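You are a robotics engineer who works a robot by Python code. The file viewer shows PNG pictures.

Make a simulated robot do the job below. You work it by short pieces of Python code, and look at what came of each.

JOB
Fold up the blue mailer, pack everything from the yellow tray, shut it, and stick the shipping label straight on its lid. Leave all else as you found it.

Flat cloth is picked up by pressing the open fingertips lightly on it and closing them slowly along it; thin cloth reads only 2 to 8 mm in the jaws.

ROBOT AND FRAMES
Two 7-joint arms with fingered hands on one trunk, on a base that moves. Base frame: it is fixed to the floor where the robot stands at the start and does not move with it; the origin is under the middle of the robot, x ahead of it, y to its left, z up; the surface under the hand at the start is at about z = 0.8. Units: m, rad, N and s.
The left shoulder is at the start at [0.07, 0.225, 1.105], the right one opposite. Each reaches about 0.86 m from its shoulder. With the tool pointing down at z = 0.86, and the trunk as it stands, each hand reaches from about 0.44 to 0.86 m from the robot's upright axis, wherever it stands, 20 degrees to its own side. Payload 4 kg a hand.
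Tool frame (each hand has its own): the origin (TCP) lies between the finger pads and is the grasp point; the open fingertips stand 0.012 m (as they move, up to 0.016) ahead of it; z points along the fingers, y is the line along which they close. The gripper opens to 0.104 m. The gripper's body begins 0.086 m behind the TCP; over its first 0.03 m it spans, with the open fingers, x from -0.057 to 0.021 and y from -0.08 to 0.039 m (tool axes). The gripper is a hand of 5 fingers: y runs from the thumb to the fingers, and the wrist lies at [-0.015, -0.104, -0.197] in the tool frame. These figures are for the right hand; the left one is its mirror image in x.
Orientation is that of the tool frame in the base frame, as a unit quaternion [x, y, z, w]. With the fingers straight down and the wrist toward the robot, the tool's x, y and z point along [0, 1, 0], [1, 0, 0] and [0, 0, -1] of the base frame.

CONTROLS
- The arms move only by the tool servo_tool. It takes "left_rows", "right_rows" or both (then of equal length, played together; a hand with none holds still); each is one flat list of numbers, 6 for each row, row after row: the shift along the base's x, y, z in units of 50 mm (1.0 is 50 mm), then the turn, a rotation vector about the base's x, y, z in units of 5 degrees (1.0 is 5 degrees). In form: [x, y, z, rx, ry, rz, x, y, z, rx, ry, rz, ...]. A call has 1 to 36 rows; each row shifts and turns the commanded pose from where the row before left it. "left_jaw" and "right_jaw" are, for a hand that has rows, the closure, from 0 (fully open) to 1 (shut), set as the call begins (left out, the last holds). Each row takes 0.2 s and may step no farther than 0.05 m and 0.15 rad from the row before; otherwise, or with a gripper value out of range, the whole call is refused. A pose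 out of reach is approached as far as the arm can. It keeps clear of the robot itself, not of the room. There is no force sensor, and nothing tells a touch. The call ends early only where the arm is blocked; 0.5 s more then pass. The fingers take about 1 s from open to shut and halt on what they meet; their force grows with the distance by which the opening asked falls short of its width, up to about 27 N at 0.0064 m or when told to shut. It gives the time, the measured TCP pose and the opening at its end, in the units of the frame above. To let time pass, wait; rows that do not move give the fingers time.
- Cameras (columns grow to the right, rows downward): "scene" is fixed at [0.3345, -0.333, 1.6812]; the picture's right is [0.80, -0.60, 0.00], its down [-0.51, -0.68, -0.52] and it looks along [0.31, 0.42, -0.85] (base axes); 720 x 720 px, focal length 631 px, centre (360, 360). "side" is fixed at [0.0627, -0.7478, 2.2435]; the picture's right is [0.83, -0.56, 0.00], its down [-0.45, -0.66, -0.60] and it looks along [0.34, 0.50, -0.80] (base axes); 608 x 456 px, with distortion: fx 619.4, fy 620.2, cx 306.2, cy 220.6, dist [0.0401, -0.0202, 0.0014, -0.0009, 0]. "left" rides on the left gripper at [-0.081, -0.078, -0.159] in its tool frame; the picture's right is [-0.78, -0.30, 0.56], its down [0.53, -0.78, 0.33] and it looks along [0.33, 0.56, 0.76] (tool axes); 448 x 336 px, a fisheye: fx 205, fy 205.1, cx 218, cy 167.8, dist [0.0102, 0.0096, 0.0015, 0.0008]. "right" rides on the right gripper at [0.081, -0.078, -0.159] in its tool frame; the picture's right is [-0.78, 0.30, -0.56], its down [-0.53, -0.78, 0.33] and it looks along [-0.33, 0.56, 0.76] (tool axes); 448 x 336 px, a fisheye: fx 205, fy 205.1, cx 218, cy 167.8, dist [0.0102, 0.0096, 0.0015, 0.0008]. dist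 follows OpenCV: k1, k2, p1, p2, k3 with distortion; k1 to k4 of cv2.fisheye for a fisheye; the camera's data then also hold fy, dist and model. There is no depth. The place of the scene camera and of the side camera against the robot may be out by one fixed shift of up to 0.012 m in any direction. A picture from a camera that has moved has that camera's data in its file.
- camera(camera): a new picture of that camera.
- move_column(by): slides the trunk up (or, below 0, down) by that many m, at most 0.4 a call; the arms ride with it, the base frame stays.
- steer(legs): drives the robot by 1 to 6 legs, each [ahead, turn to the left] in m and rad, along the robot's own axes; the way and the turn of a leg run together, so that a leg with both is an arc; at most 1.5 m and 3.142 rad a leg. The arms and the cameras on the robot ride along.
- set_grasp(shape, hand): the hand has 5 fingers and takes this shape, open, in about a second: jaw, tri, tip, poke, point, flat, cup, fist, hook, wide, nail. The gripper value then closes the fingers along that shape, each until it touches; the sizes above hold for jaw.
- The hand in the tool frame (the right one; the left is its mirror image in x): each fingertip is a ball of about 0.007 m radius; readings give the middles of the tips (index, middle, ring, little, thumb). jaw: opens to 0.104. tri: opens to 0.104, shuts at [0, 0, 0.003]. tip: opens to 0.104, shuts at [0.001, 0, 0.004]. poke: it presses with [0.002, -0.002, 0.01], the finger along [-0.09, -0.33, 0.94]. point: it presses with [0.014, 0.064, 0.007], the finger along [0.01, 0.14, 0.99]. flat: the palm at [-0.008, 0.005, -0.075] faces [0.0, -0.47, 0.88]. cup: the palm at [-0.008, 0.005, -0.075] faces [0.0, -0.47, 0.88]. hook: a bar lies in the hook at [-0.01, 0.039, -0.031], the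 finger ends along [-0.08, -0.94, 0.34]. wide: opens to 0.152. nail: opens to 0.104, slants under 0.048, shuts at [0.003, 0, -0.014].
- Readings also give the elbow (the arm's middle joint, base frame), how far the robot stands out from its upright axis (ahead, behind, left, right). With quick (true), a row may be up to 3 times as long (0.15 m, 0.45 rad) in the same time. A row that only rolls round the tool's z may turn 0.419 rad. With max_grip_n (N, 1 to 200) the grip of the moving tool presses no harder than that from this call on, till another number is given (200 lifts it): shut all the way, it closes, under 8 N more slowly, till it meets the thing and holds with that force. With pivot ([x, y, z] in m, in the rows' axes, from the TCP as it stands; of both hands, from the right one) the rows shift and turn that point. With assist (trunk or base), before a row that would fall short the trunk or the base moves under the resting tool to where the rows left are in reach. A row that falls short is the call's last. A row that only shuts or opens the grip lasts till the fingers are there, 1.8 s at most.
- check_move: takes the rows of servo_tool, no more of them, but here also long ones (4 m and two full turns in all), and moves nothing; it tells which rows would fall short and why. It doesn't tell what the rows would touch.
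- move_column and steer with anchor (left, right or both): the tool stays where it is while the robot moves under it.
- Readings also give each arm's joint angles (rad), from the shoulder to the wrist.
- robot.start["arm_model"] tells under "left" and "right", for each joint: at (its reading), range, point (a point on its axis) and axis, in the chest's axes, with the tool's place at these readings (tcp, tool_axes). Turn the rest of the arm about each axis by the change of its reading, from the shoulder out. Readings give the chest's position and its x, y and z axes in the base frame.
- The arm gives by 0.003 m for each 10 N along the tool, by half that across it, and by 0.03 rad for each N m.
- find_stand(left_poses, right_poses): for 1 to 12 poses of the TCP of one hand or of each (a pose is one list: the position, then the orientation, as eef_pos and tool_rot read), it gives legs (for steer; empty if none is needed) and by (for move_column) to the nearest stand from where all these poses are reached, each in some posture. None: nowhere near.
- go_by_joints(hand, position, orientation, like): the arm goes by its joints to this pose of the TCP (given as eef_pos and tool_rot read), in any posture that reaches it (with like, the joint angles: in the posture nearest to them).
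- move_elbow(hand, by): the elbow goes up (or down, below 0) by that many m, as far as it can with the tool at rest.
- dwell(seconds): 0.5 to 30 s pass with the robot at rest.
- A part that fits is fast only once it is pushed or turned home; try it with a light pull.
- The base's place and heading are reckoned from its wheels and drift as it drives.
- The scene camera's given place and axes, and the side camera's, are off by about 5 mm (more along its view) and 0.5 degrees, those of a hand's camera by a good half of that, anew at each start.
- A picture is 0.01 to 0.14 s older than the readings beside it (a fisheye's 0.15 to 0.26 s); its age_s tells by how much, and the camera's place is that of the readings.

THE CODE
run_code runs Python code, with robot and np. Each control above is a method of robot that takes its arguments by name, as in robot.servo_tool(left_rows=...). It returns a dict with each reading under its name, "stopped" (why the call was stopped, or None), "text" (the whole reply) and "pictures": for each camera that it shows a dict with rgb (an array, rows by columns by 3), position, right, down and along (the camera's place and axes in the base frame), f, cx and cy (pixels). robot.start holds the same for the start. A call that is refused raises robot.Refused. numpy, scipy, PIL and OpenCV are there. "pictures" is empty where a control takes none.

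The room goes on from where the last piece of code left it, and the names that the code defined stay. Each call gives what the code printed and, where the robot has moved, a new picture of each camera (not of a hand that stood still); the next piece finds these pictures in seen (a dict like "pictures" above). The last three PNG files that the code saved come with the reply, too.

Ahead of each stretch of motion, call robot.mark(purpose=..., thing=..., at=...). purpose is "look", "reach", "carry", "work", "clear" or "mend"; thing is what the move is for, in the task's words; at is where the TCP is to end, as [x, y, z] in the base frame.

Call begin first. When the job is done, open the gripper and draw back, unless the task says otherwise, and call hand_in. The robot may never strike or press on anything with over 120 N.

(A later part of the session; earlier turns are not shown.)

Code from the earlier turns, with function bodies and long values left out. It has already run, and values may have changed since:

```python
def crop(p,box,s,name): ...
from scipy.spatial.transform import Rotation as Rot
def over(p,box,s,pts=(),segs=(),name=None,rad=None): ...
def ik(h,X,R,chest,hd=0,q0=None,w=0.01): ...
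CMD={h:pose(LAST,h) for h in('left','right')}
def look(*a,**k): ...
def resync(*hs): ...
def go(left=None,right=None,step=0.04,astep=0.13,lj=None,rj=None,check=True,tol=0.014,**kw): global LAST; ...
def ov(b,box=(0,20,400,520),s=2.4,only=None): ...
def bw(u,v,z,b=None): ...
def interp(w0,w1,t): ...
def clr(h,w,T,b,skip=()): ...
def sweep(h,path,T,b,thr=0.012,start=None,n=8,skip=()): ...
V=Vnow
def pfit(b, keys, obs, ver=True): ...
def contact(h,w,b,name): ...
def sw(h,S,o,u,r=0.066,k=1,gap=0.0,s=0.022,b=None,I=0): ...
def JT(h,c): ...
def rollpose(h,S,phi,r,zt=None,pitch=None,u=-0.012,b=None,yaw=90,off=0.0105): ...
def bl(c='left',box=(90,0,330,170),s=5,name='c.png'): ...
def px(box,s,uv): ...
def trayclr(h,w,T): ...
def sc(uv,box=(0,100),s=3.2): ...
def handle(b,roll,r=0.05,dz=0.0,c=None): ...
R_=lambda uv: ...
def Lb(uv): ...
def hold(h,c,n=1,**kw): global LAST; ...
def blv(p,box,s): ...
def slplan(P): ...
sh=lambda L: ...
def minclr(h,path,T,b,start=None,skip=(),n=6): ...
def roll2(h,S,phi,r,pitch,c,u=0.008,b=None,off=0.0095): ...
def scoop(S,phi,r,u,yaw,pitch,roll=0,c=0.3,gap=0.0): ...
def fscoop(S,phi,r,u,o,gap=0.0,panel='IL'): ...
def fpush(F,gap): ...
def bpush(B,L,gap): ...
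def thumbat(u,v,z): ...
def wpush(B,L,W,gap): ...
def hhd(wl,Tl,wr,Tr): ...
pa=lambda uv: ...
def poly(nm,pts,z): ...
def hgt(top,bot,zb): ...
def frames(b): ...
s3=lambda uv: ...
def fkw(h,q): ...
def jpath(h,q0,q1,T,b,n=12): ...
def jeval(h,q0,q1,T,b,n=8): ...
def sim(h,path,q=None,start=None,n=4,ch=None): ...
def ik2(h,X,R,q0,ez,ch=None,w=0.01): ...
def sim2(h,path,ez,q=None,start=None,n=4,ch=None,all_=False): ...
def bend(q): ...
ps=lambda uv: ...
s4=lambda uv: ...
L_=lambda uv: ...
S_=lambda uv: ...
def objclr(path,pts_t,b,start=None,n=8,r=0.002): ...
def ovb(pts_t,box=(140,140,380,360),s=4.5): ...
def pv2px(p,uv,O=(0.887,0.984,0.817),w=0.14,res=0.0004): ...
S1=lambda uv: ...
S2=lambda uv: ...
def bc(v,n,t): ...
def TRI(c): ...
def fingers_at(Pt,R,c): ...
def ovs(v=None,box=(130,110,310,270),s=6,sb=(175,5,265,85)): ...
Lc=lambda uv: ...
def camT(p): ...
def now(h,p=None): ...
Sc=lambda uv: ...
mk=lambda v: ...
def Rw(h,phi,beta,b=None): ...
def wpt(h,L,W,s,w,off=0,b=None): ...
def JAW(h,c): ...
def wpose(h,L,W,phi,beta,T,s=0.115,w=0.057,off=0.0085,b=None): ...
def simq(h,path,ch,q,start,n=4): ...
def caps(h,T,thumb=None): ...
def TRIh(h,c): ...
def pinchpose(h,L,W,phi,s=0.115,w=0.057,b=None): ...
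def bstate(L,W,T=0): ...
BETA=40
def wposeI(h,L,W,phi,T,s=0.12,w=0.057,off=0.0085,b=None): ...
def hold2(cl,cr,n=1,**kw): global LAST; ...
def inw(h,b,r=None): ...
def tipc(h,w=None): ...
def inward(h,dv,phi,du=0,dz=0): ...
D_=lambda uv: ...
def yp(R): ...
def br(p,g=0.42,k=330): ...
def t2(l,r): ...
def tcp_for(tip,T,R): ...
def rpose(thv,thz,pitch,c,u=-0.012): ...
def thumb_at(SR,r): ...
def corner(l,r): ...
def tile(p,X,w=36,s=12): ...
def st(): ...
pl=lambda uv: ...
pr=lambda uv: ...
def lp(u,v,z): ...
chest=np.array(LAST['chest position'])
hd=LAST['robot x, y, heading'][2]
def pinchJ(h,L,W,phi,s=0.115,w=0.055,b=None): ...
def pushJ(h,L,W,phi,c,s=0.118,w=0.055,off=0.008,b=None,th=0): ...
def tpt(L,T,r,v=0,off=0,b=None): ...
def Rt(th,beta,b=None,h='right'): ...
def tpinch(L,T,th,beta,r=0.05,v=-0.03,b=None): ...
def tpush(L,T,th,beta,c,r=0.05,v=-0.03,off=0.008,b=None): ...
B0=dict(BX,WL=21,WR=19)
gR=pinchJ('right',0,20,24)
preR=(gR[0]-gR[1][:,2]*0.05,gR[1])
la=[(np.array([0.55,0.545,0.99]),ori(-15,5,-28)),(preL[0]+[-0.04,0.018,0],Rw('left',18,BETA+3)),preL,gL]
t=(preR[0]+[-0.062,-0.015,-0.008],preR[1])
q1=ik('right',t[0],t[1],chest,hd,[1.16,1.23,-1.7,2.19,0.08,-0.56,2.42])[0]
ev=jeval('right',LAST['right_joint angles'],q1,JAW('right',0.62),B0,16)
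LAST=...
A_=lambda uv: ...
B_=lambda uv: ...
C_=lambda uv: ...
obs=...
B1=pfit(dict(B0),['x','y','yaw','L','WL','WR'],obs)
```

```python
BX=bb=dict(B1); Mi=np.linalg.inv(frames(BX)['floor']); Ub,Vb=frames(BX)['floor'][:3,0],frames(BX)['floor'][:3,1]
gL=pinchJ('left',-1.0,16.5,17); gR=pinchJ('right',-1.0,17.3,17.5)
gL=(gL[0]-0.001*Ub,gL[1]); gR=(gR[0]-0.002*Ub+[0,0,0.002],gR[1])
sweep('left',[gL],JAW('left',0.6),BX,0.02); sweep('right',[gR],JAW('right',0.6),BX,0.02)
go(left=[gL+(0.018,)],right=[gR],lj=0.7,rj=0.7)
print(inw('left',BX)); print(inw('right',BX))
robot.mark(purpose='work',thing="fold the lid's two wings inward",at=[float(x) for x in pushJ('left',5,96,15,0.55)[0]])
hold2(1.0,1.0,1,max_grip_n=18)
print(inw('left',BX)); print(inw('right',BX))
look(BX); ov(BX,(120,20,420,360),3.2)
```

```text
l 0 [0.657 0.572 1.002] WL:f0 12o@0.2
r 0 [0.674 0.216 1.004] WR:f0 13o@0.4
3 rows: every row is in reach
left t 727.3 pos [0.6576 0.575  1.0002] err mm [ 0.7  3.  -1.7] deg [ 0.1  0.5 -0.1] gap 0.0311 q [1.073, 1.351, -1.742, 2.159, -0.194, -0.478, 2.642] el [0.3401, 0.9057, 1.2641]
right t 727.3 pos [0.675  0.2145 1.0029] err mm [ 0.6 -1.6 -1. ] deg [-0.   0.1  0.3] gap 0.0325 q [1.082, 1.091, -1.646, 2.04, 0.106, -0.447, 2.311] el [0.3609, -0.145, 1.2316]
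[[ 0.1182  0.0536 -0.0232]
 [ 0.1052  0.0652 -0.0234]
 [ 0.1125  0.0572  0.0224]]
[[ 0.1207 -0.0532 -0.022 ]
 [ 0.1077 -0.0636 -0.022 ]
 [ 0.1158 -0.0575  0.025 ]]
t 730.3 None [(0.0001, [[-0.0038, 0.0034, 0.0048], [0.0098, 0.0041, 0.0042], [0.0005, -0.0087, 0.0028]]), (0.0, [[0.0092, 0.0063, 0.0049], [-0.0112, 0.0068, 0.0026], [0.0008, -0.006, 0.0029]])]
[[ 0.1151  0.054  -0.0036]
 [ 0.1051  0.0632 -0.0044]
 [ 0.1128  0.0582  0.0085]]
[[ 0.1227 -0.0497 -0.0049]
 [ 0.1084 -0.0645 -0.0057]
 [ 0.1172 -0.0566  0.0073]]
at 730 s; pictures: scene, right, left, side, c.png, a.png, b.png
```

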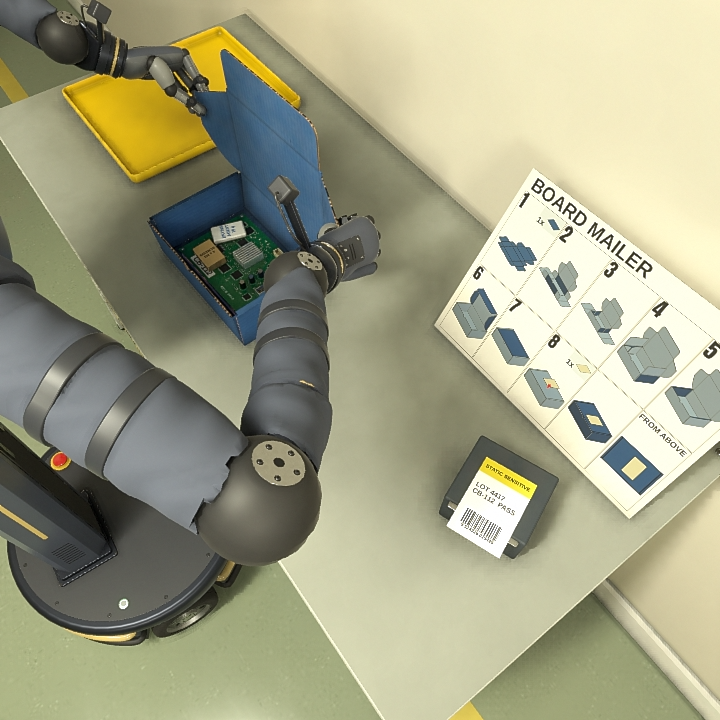

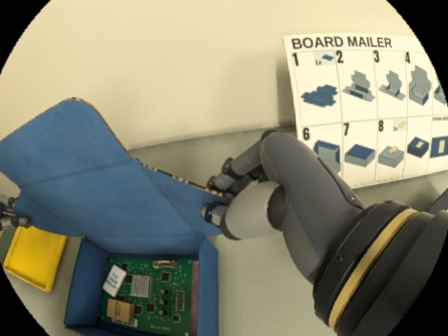

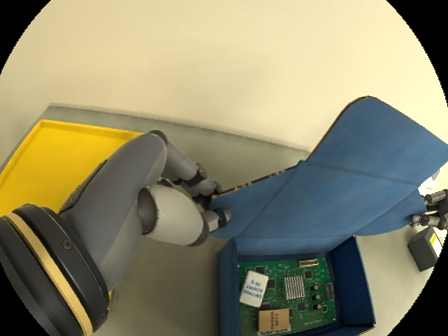

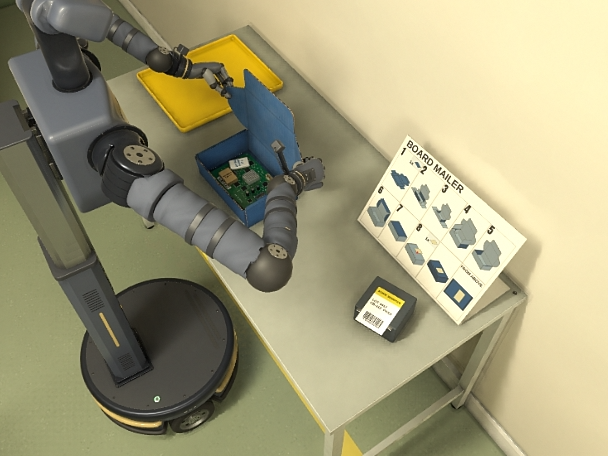

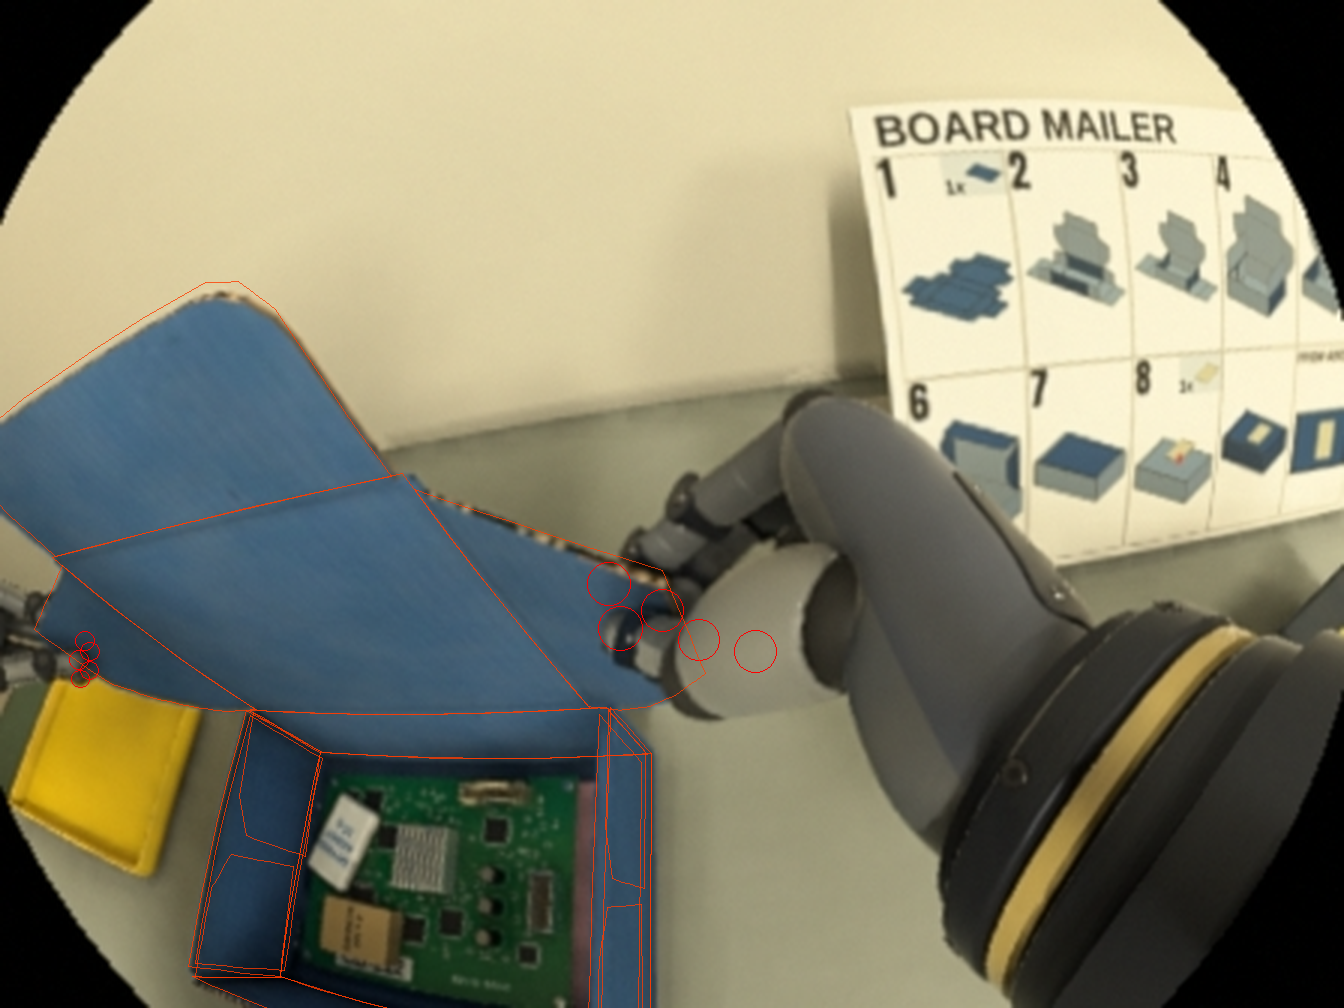

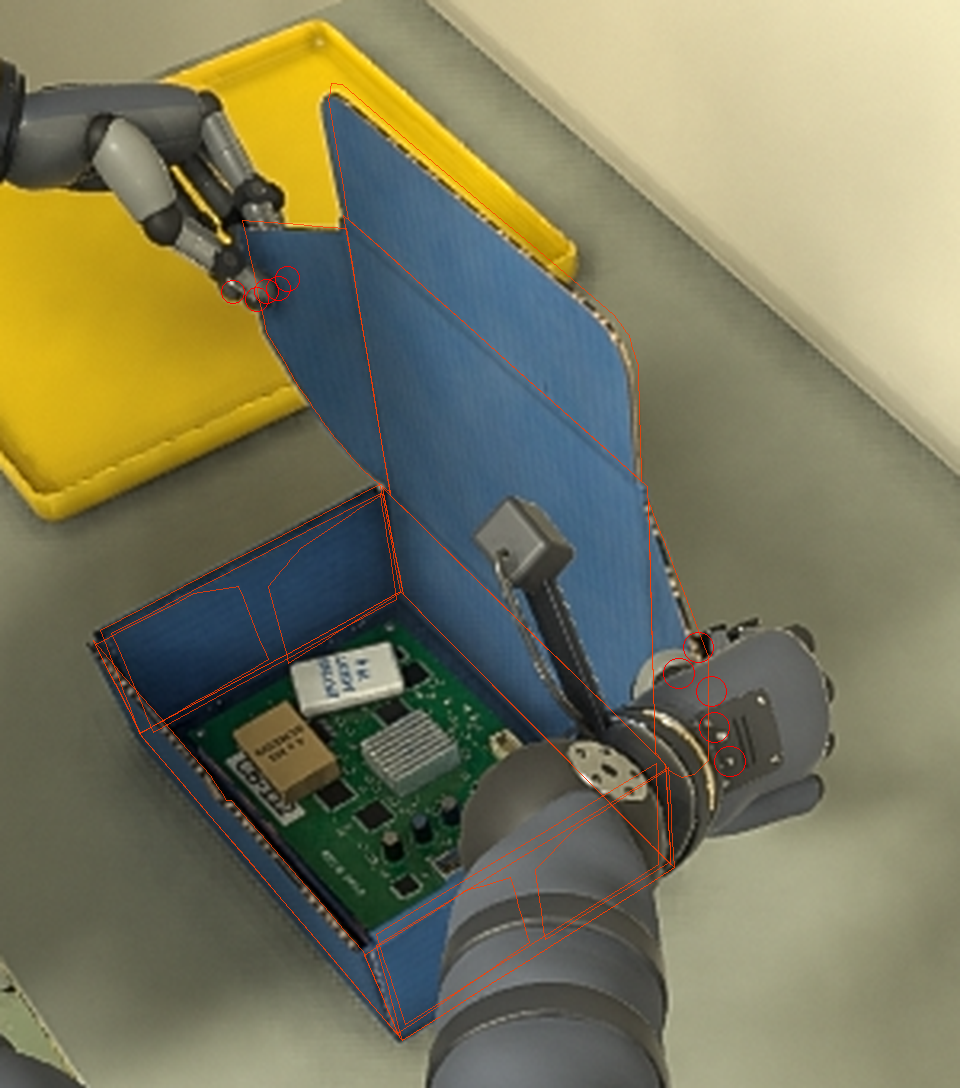

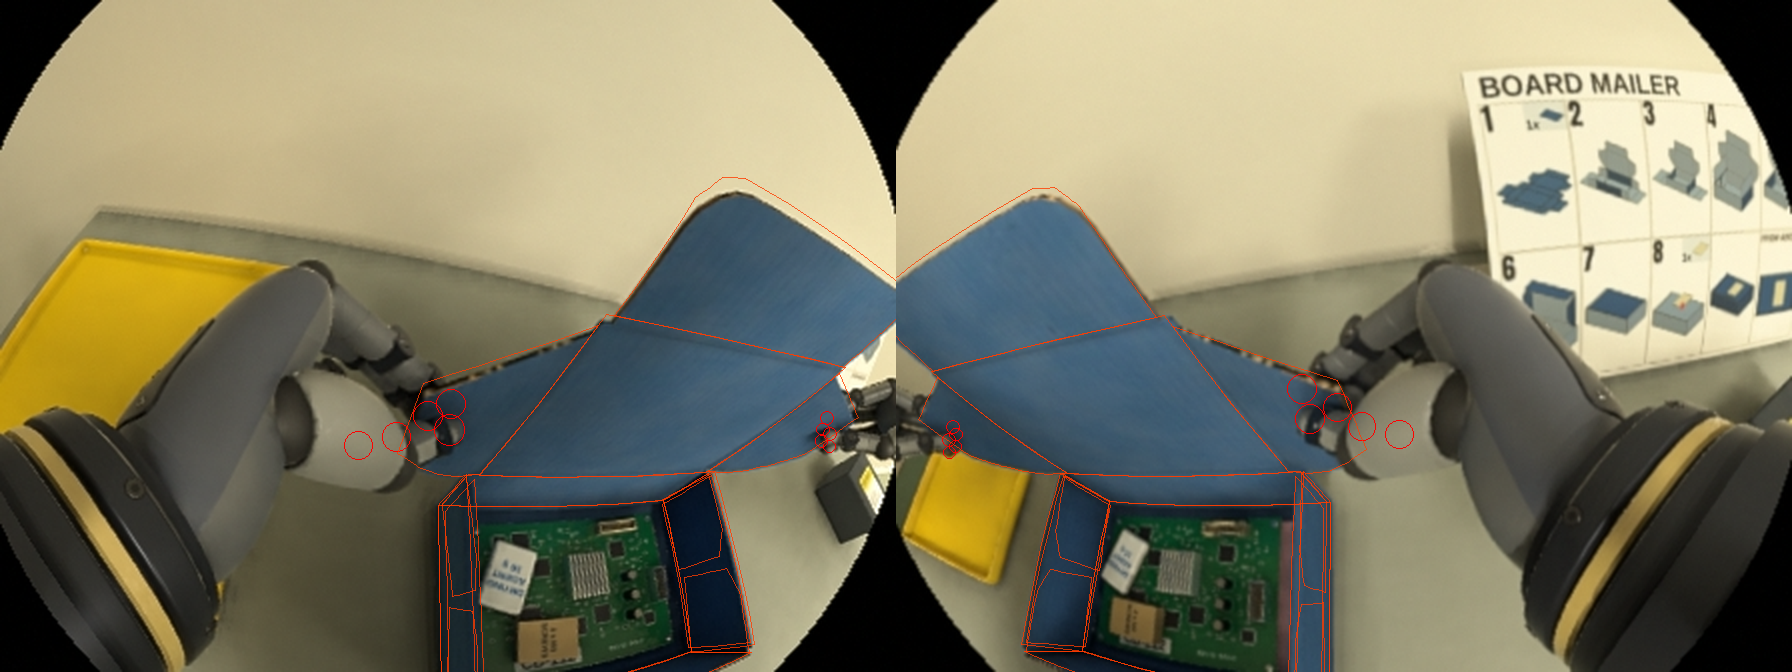

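```python
W0={'left':16.5,'right':17.3}; G0={'left':CMD['left'],'right':CMD['right']}
def pw(h,L,W,phi,ex=0.0):
    sg=1 if h=='left' else -1
    R=Rw(h,phi,BETA); c0=G0[h][0]+G0[h][1]@np.array([0,0,0.0035])
    d=wpt(h,L,W,0.115,0.057)-wpt(h,0,W0[h],0.115,0.057)
    return (c0+d-sg*ex*Vb-R@np.array([0,0,0.0035]),R)
st=[(0,24,27,0.002),(0.3,34,35,0.0025),(0.6,44,39,0.0025)]
go(left=[pw('left',*s)+(0.005,) for s in st],right=[pw('right',*s) for s in st],astep=0.07)
b=bstate(0.6,44)
look(b); ov(b,(120,20,420,360),3.2); print(inw('left',b)); print(inw('right',b))
```

```text
9 rows: every row is in reach
left t 732.6 pos [0.6316 0.5562 1.0007] err mm [-0.7  2.2 -0.9] deg [0.3 0.4 0.4] gap 0.0001 q [0.96, 1.182, -1.744, 2.368, -0.239, -1.208, 2.82] el [0.3751, 0.8877, 1.2239]
right t 732.6 pos [0.6507 0.2302 1.0043] err mm [ 1.8 -0.9  0.7] deg [-0.4 -0.2 -0.2] gap 0.0 q [0.888, 0.969, -1.548, 2.248, -0.129, -1.103, 2.583] el [0.3668, -0.1262, 1.1808]
[[ 0.1189  0.049  -0.0036]
 [ 0.1064  0.0602 -0.0037]
 [ 0.1161  0.0557  0.0076]]
[[ 0.121  -0.0473 -0.0058]
 [ 0.11   -0.0587 -0.0063]
 [ 0.1192 -0.0536  0.0066]]
at 733 s; pictures: scene, right, left, side, c.png, a.png, b.png
```

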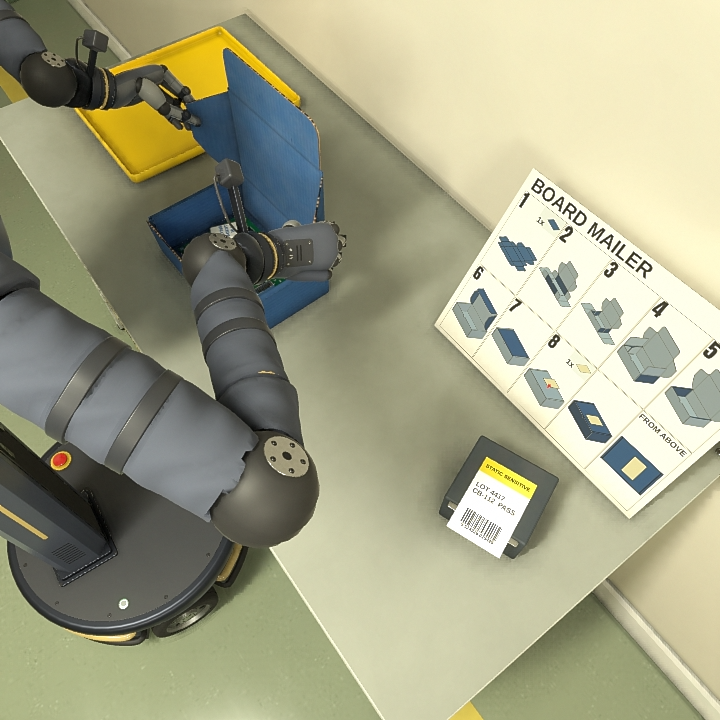

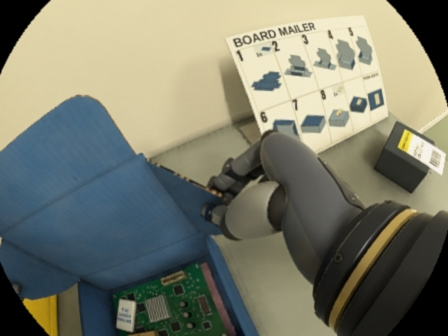

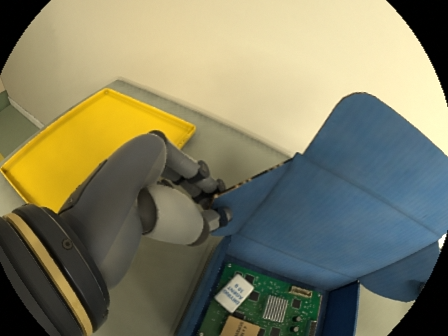

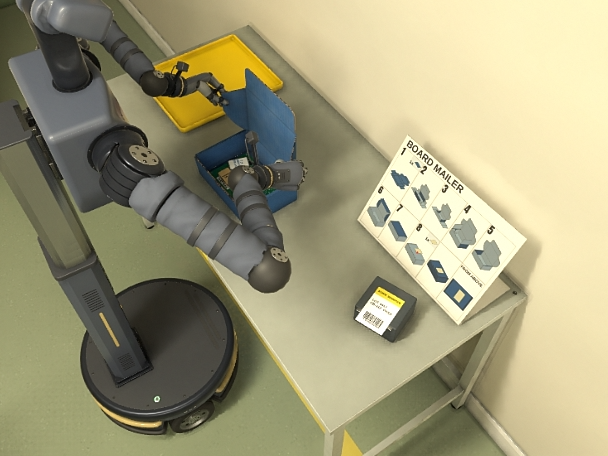

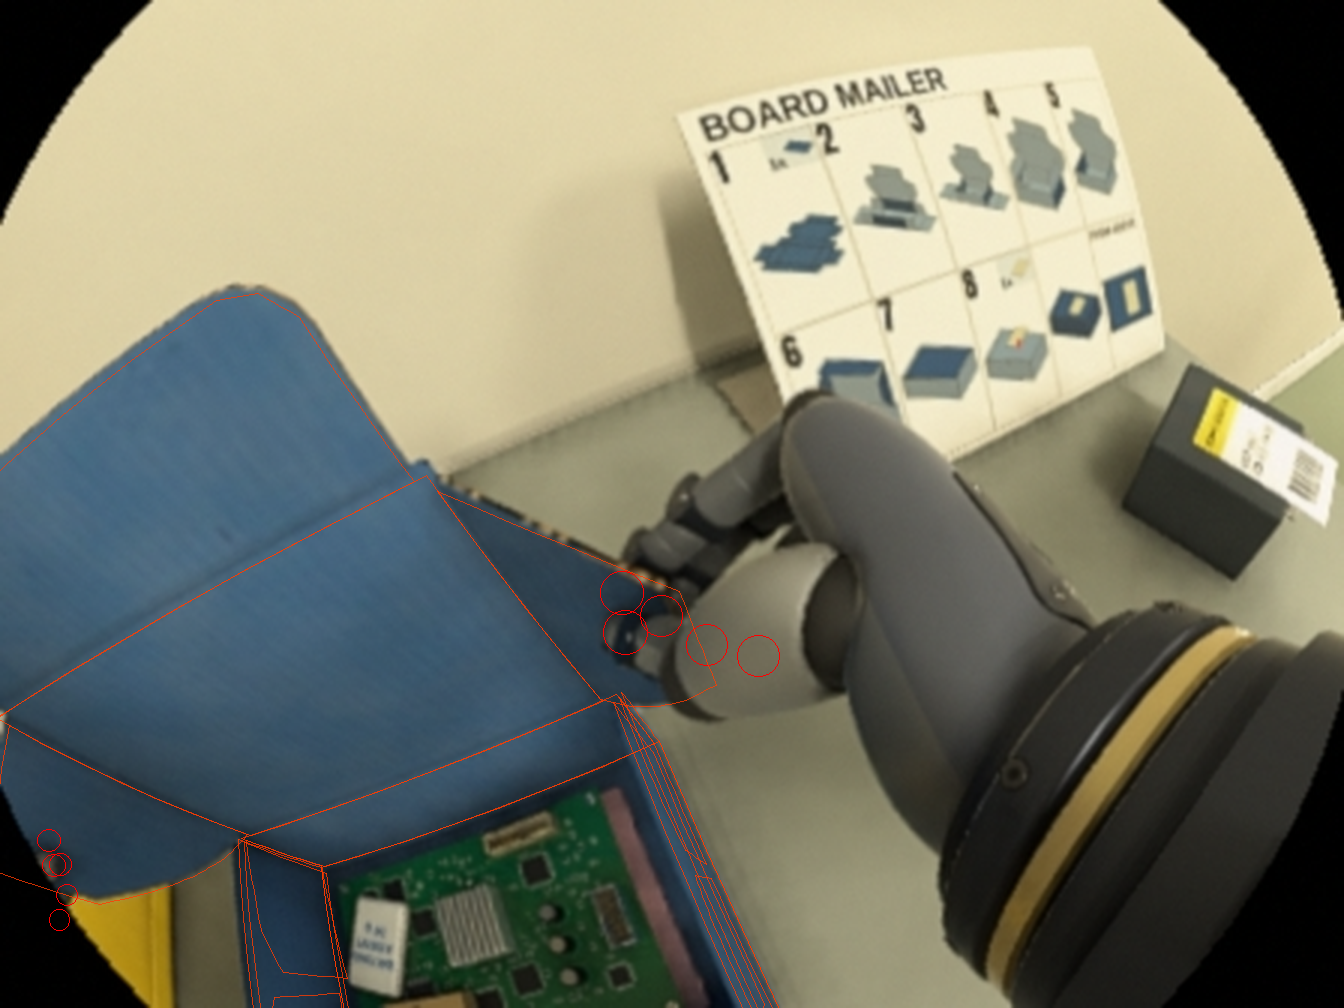

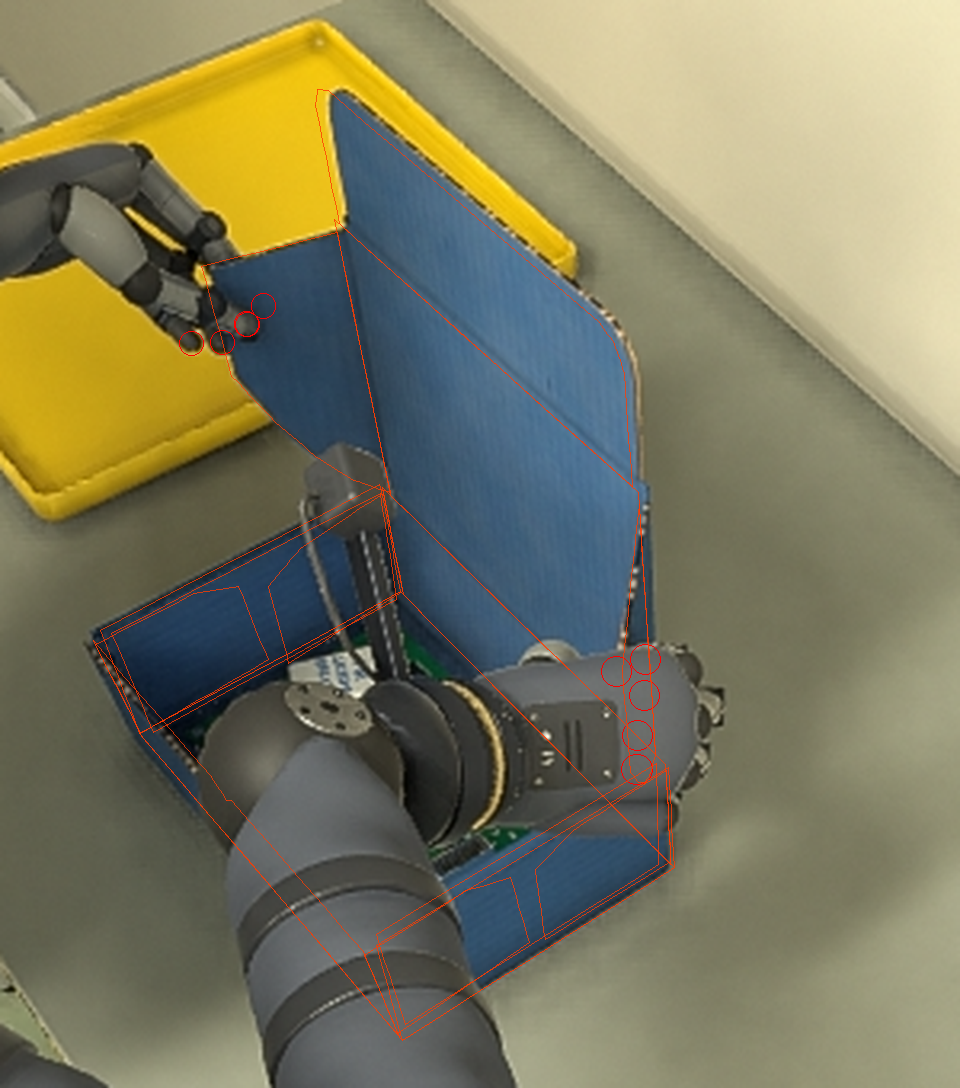

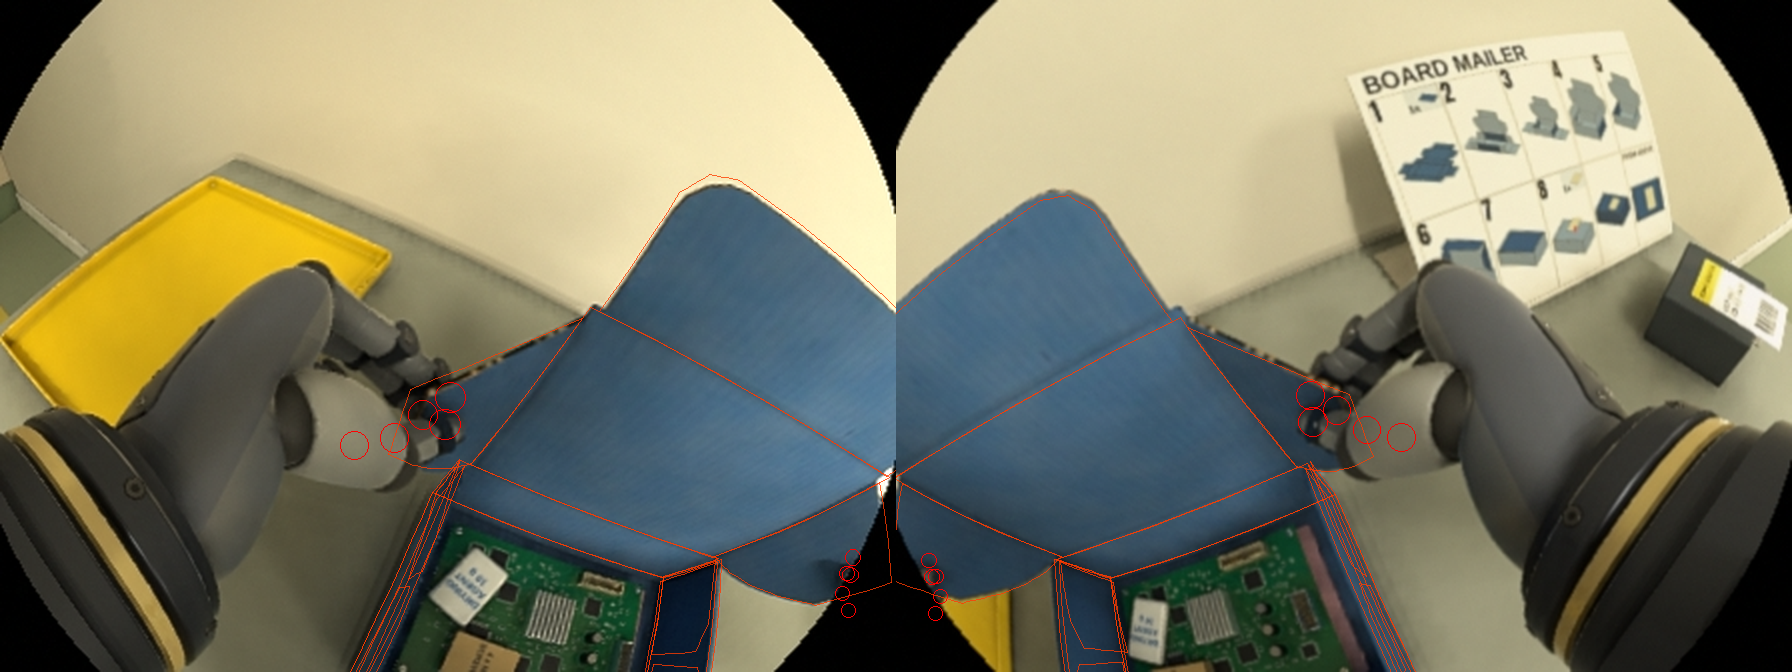

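```python
look(b)
S=[(bw(-0.08,v,0.817),bw(0.08,v,0.817)) for v in(-0.126,-0.12,-0.11,-0.10)]
over(br(V['right']),(150,220,290,336),8,np.zeros((0,3)),S,'a.png')
S=[(bw(-0.08,v,0.819),bw(0.08,v,0.819)) for v in(0.126,0.12,0.11,0.10)]
over(br(V['left']),(160,220,300,336),8,np.zeros((0,3)),S,'b.png')
crop(V['scene'],(130,30,400,350),3.8,'c.png')
```

```text
at 733 s; pictures: a.png, b.png, c.png
```

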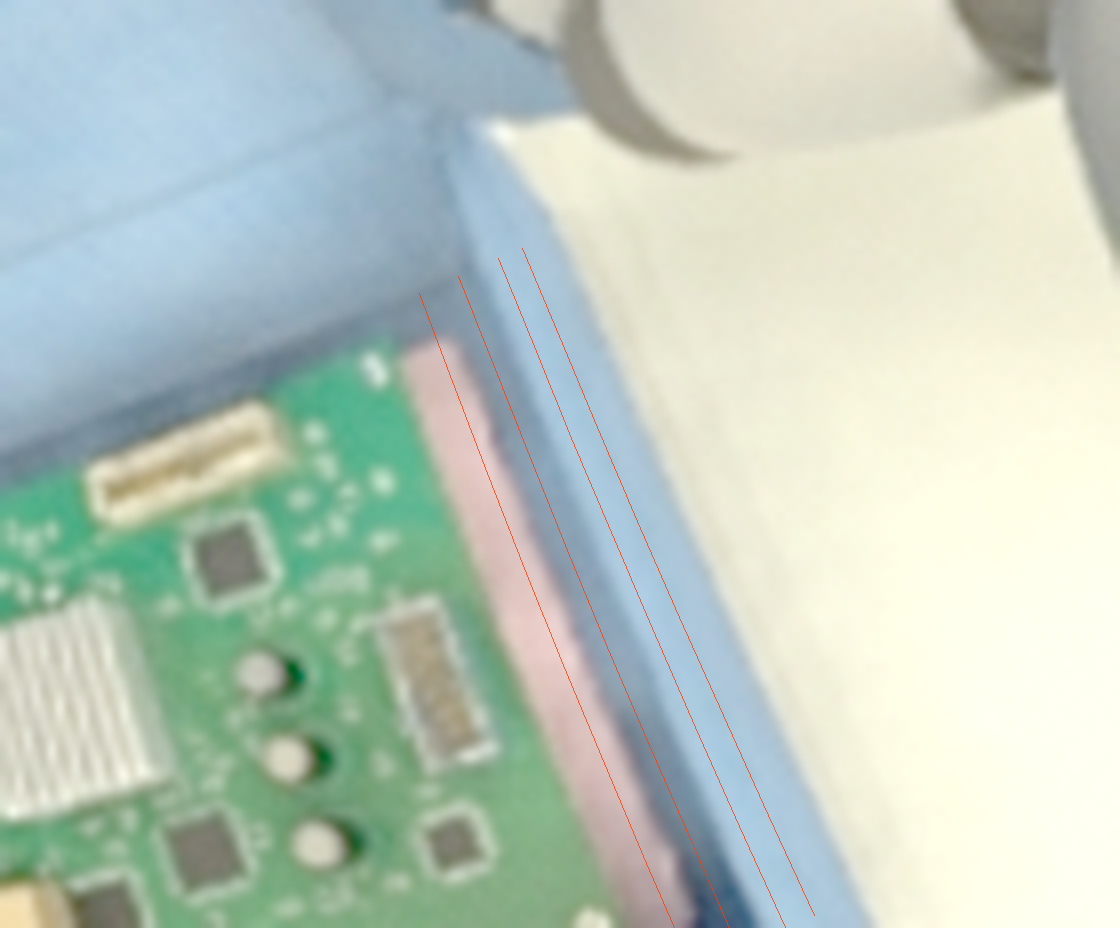

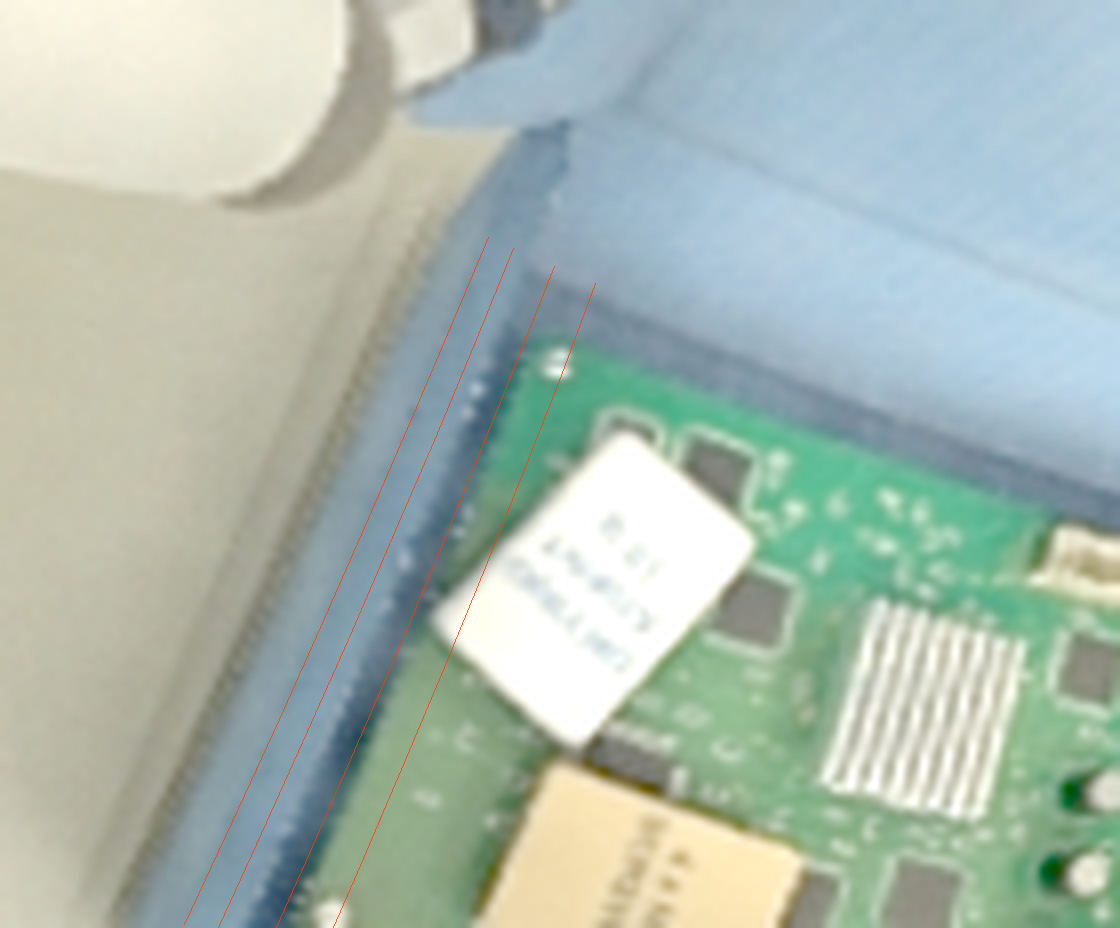

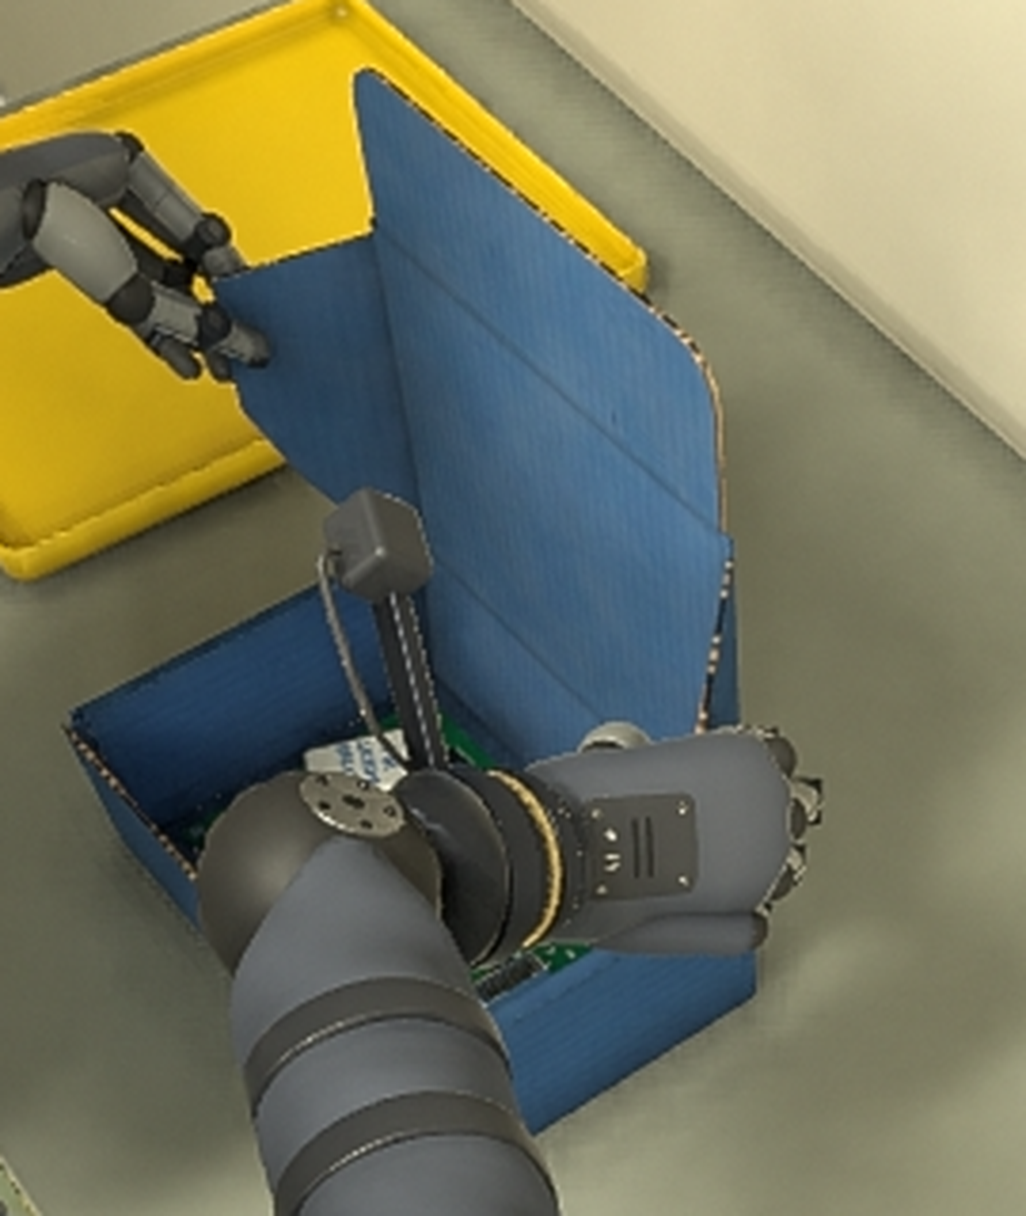

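```python
st=[(1.8,56,41,0.002),(3.0,68,43,0.0015)]
go(left=[pw('left',*s)+(0.006,) for s in st],right=[pw('right',*s) for s in st],astep=0.07)
b=bstate(2,68)
look(b); ov(b,(120,20,420,360),3.2); print(inw('left',b)); print(inw('right',b)); print(LAST['left_fingertips'],LAST['right_fingertips'])
```

```text
6 rows: every row is in reach
left t 734.4 pos [0.6174 0.5379 0.9992] err mm [2.2 3.6 0. ] deg [0.4 0.4 1.3] gap 0.0001 q [0.941, 1.073, -1.773, 2.41, -0.255, -1.431, 2.866] el [0.3978, 0.8684, 1.2032]
right t 734.4 pos [0.6294 0.2459 1.0014] err mm [-0.3 -3.   0.2] deg [ 0.1 -0.4 -0.4] gap 0.0 q [0.838, 0.894, -1.56, 2.304, -0.194, -1.295, 2.628] el [0.3779, -0.1109, 1.1583]
[[ 0.1176  0.0474 -0.0049]
 [ 0.1066  0.06   -0.0058]
 [ 0.1174  0.0576  0.0074]]
[[ 0.1206 -0.0502 -0.0036]
 [ 0.1099 -0.0623 -0.0074]
 [ 0.1179 -0.0612  0.0064]]
[[-0.0063, 0.0067, 0.0052], [0.0099, 0.0027, 0.0037], [0.0263, -0.0029, -0.001], [0.043, 0.0012, -0.0117], [-0.003, -0.0086, 0.0022]] [[0.0068, 0.0076, 0.005], [-0.0095, 0.0062, 0.0025], [-0.0265, 0.0019, -0.0017], [-0.0412, 0.0033, -0.0129], [0.0008, -0.006, 0.0025]]
at 734 s; pictures: scene, right, left, side, c.png, a.png, b.png
```

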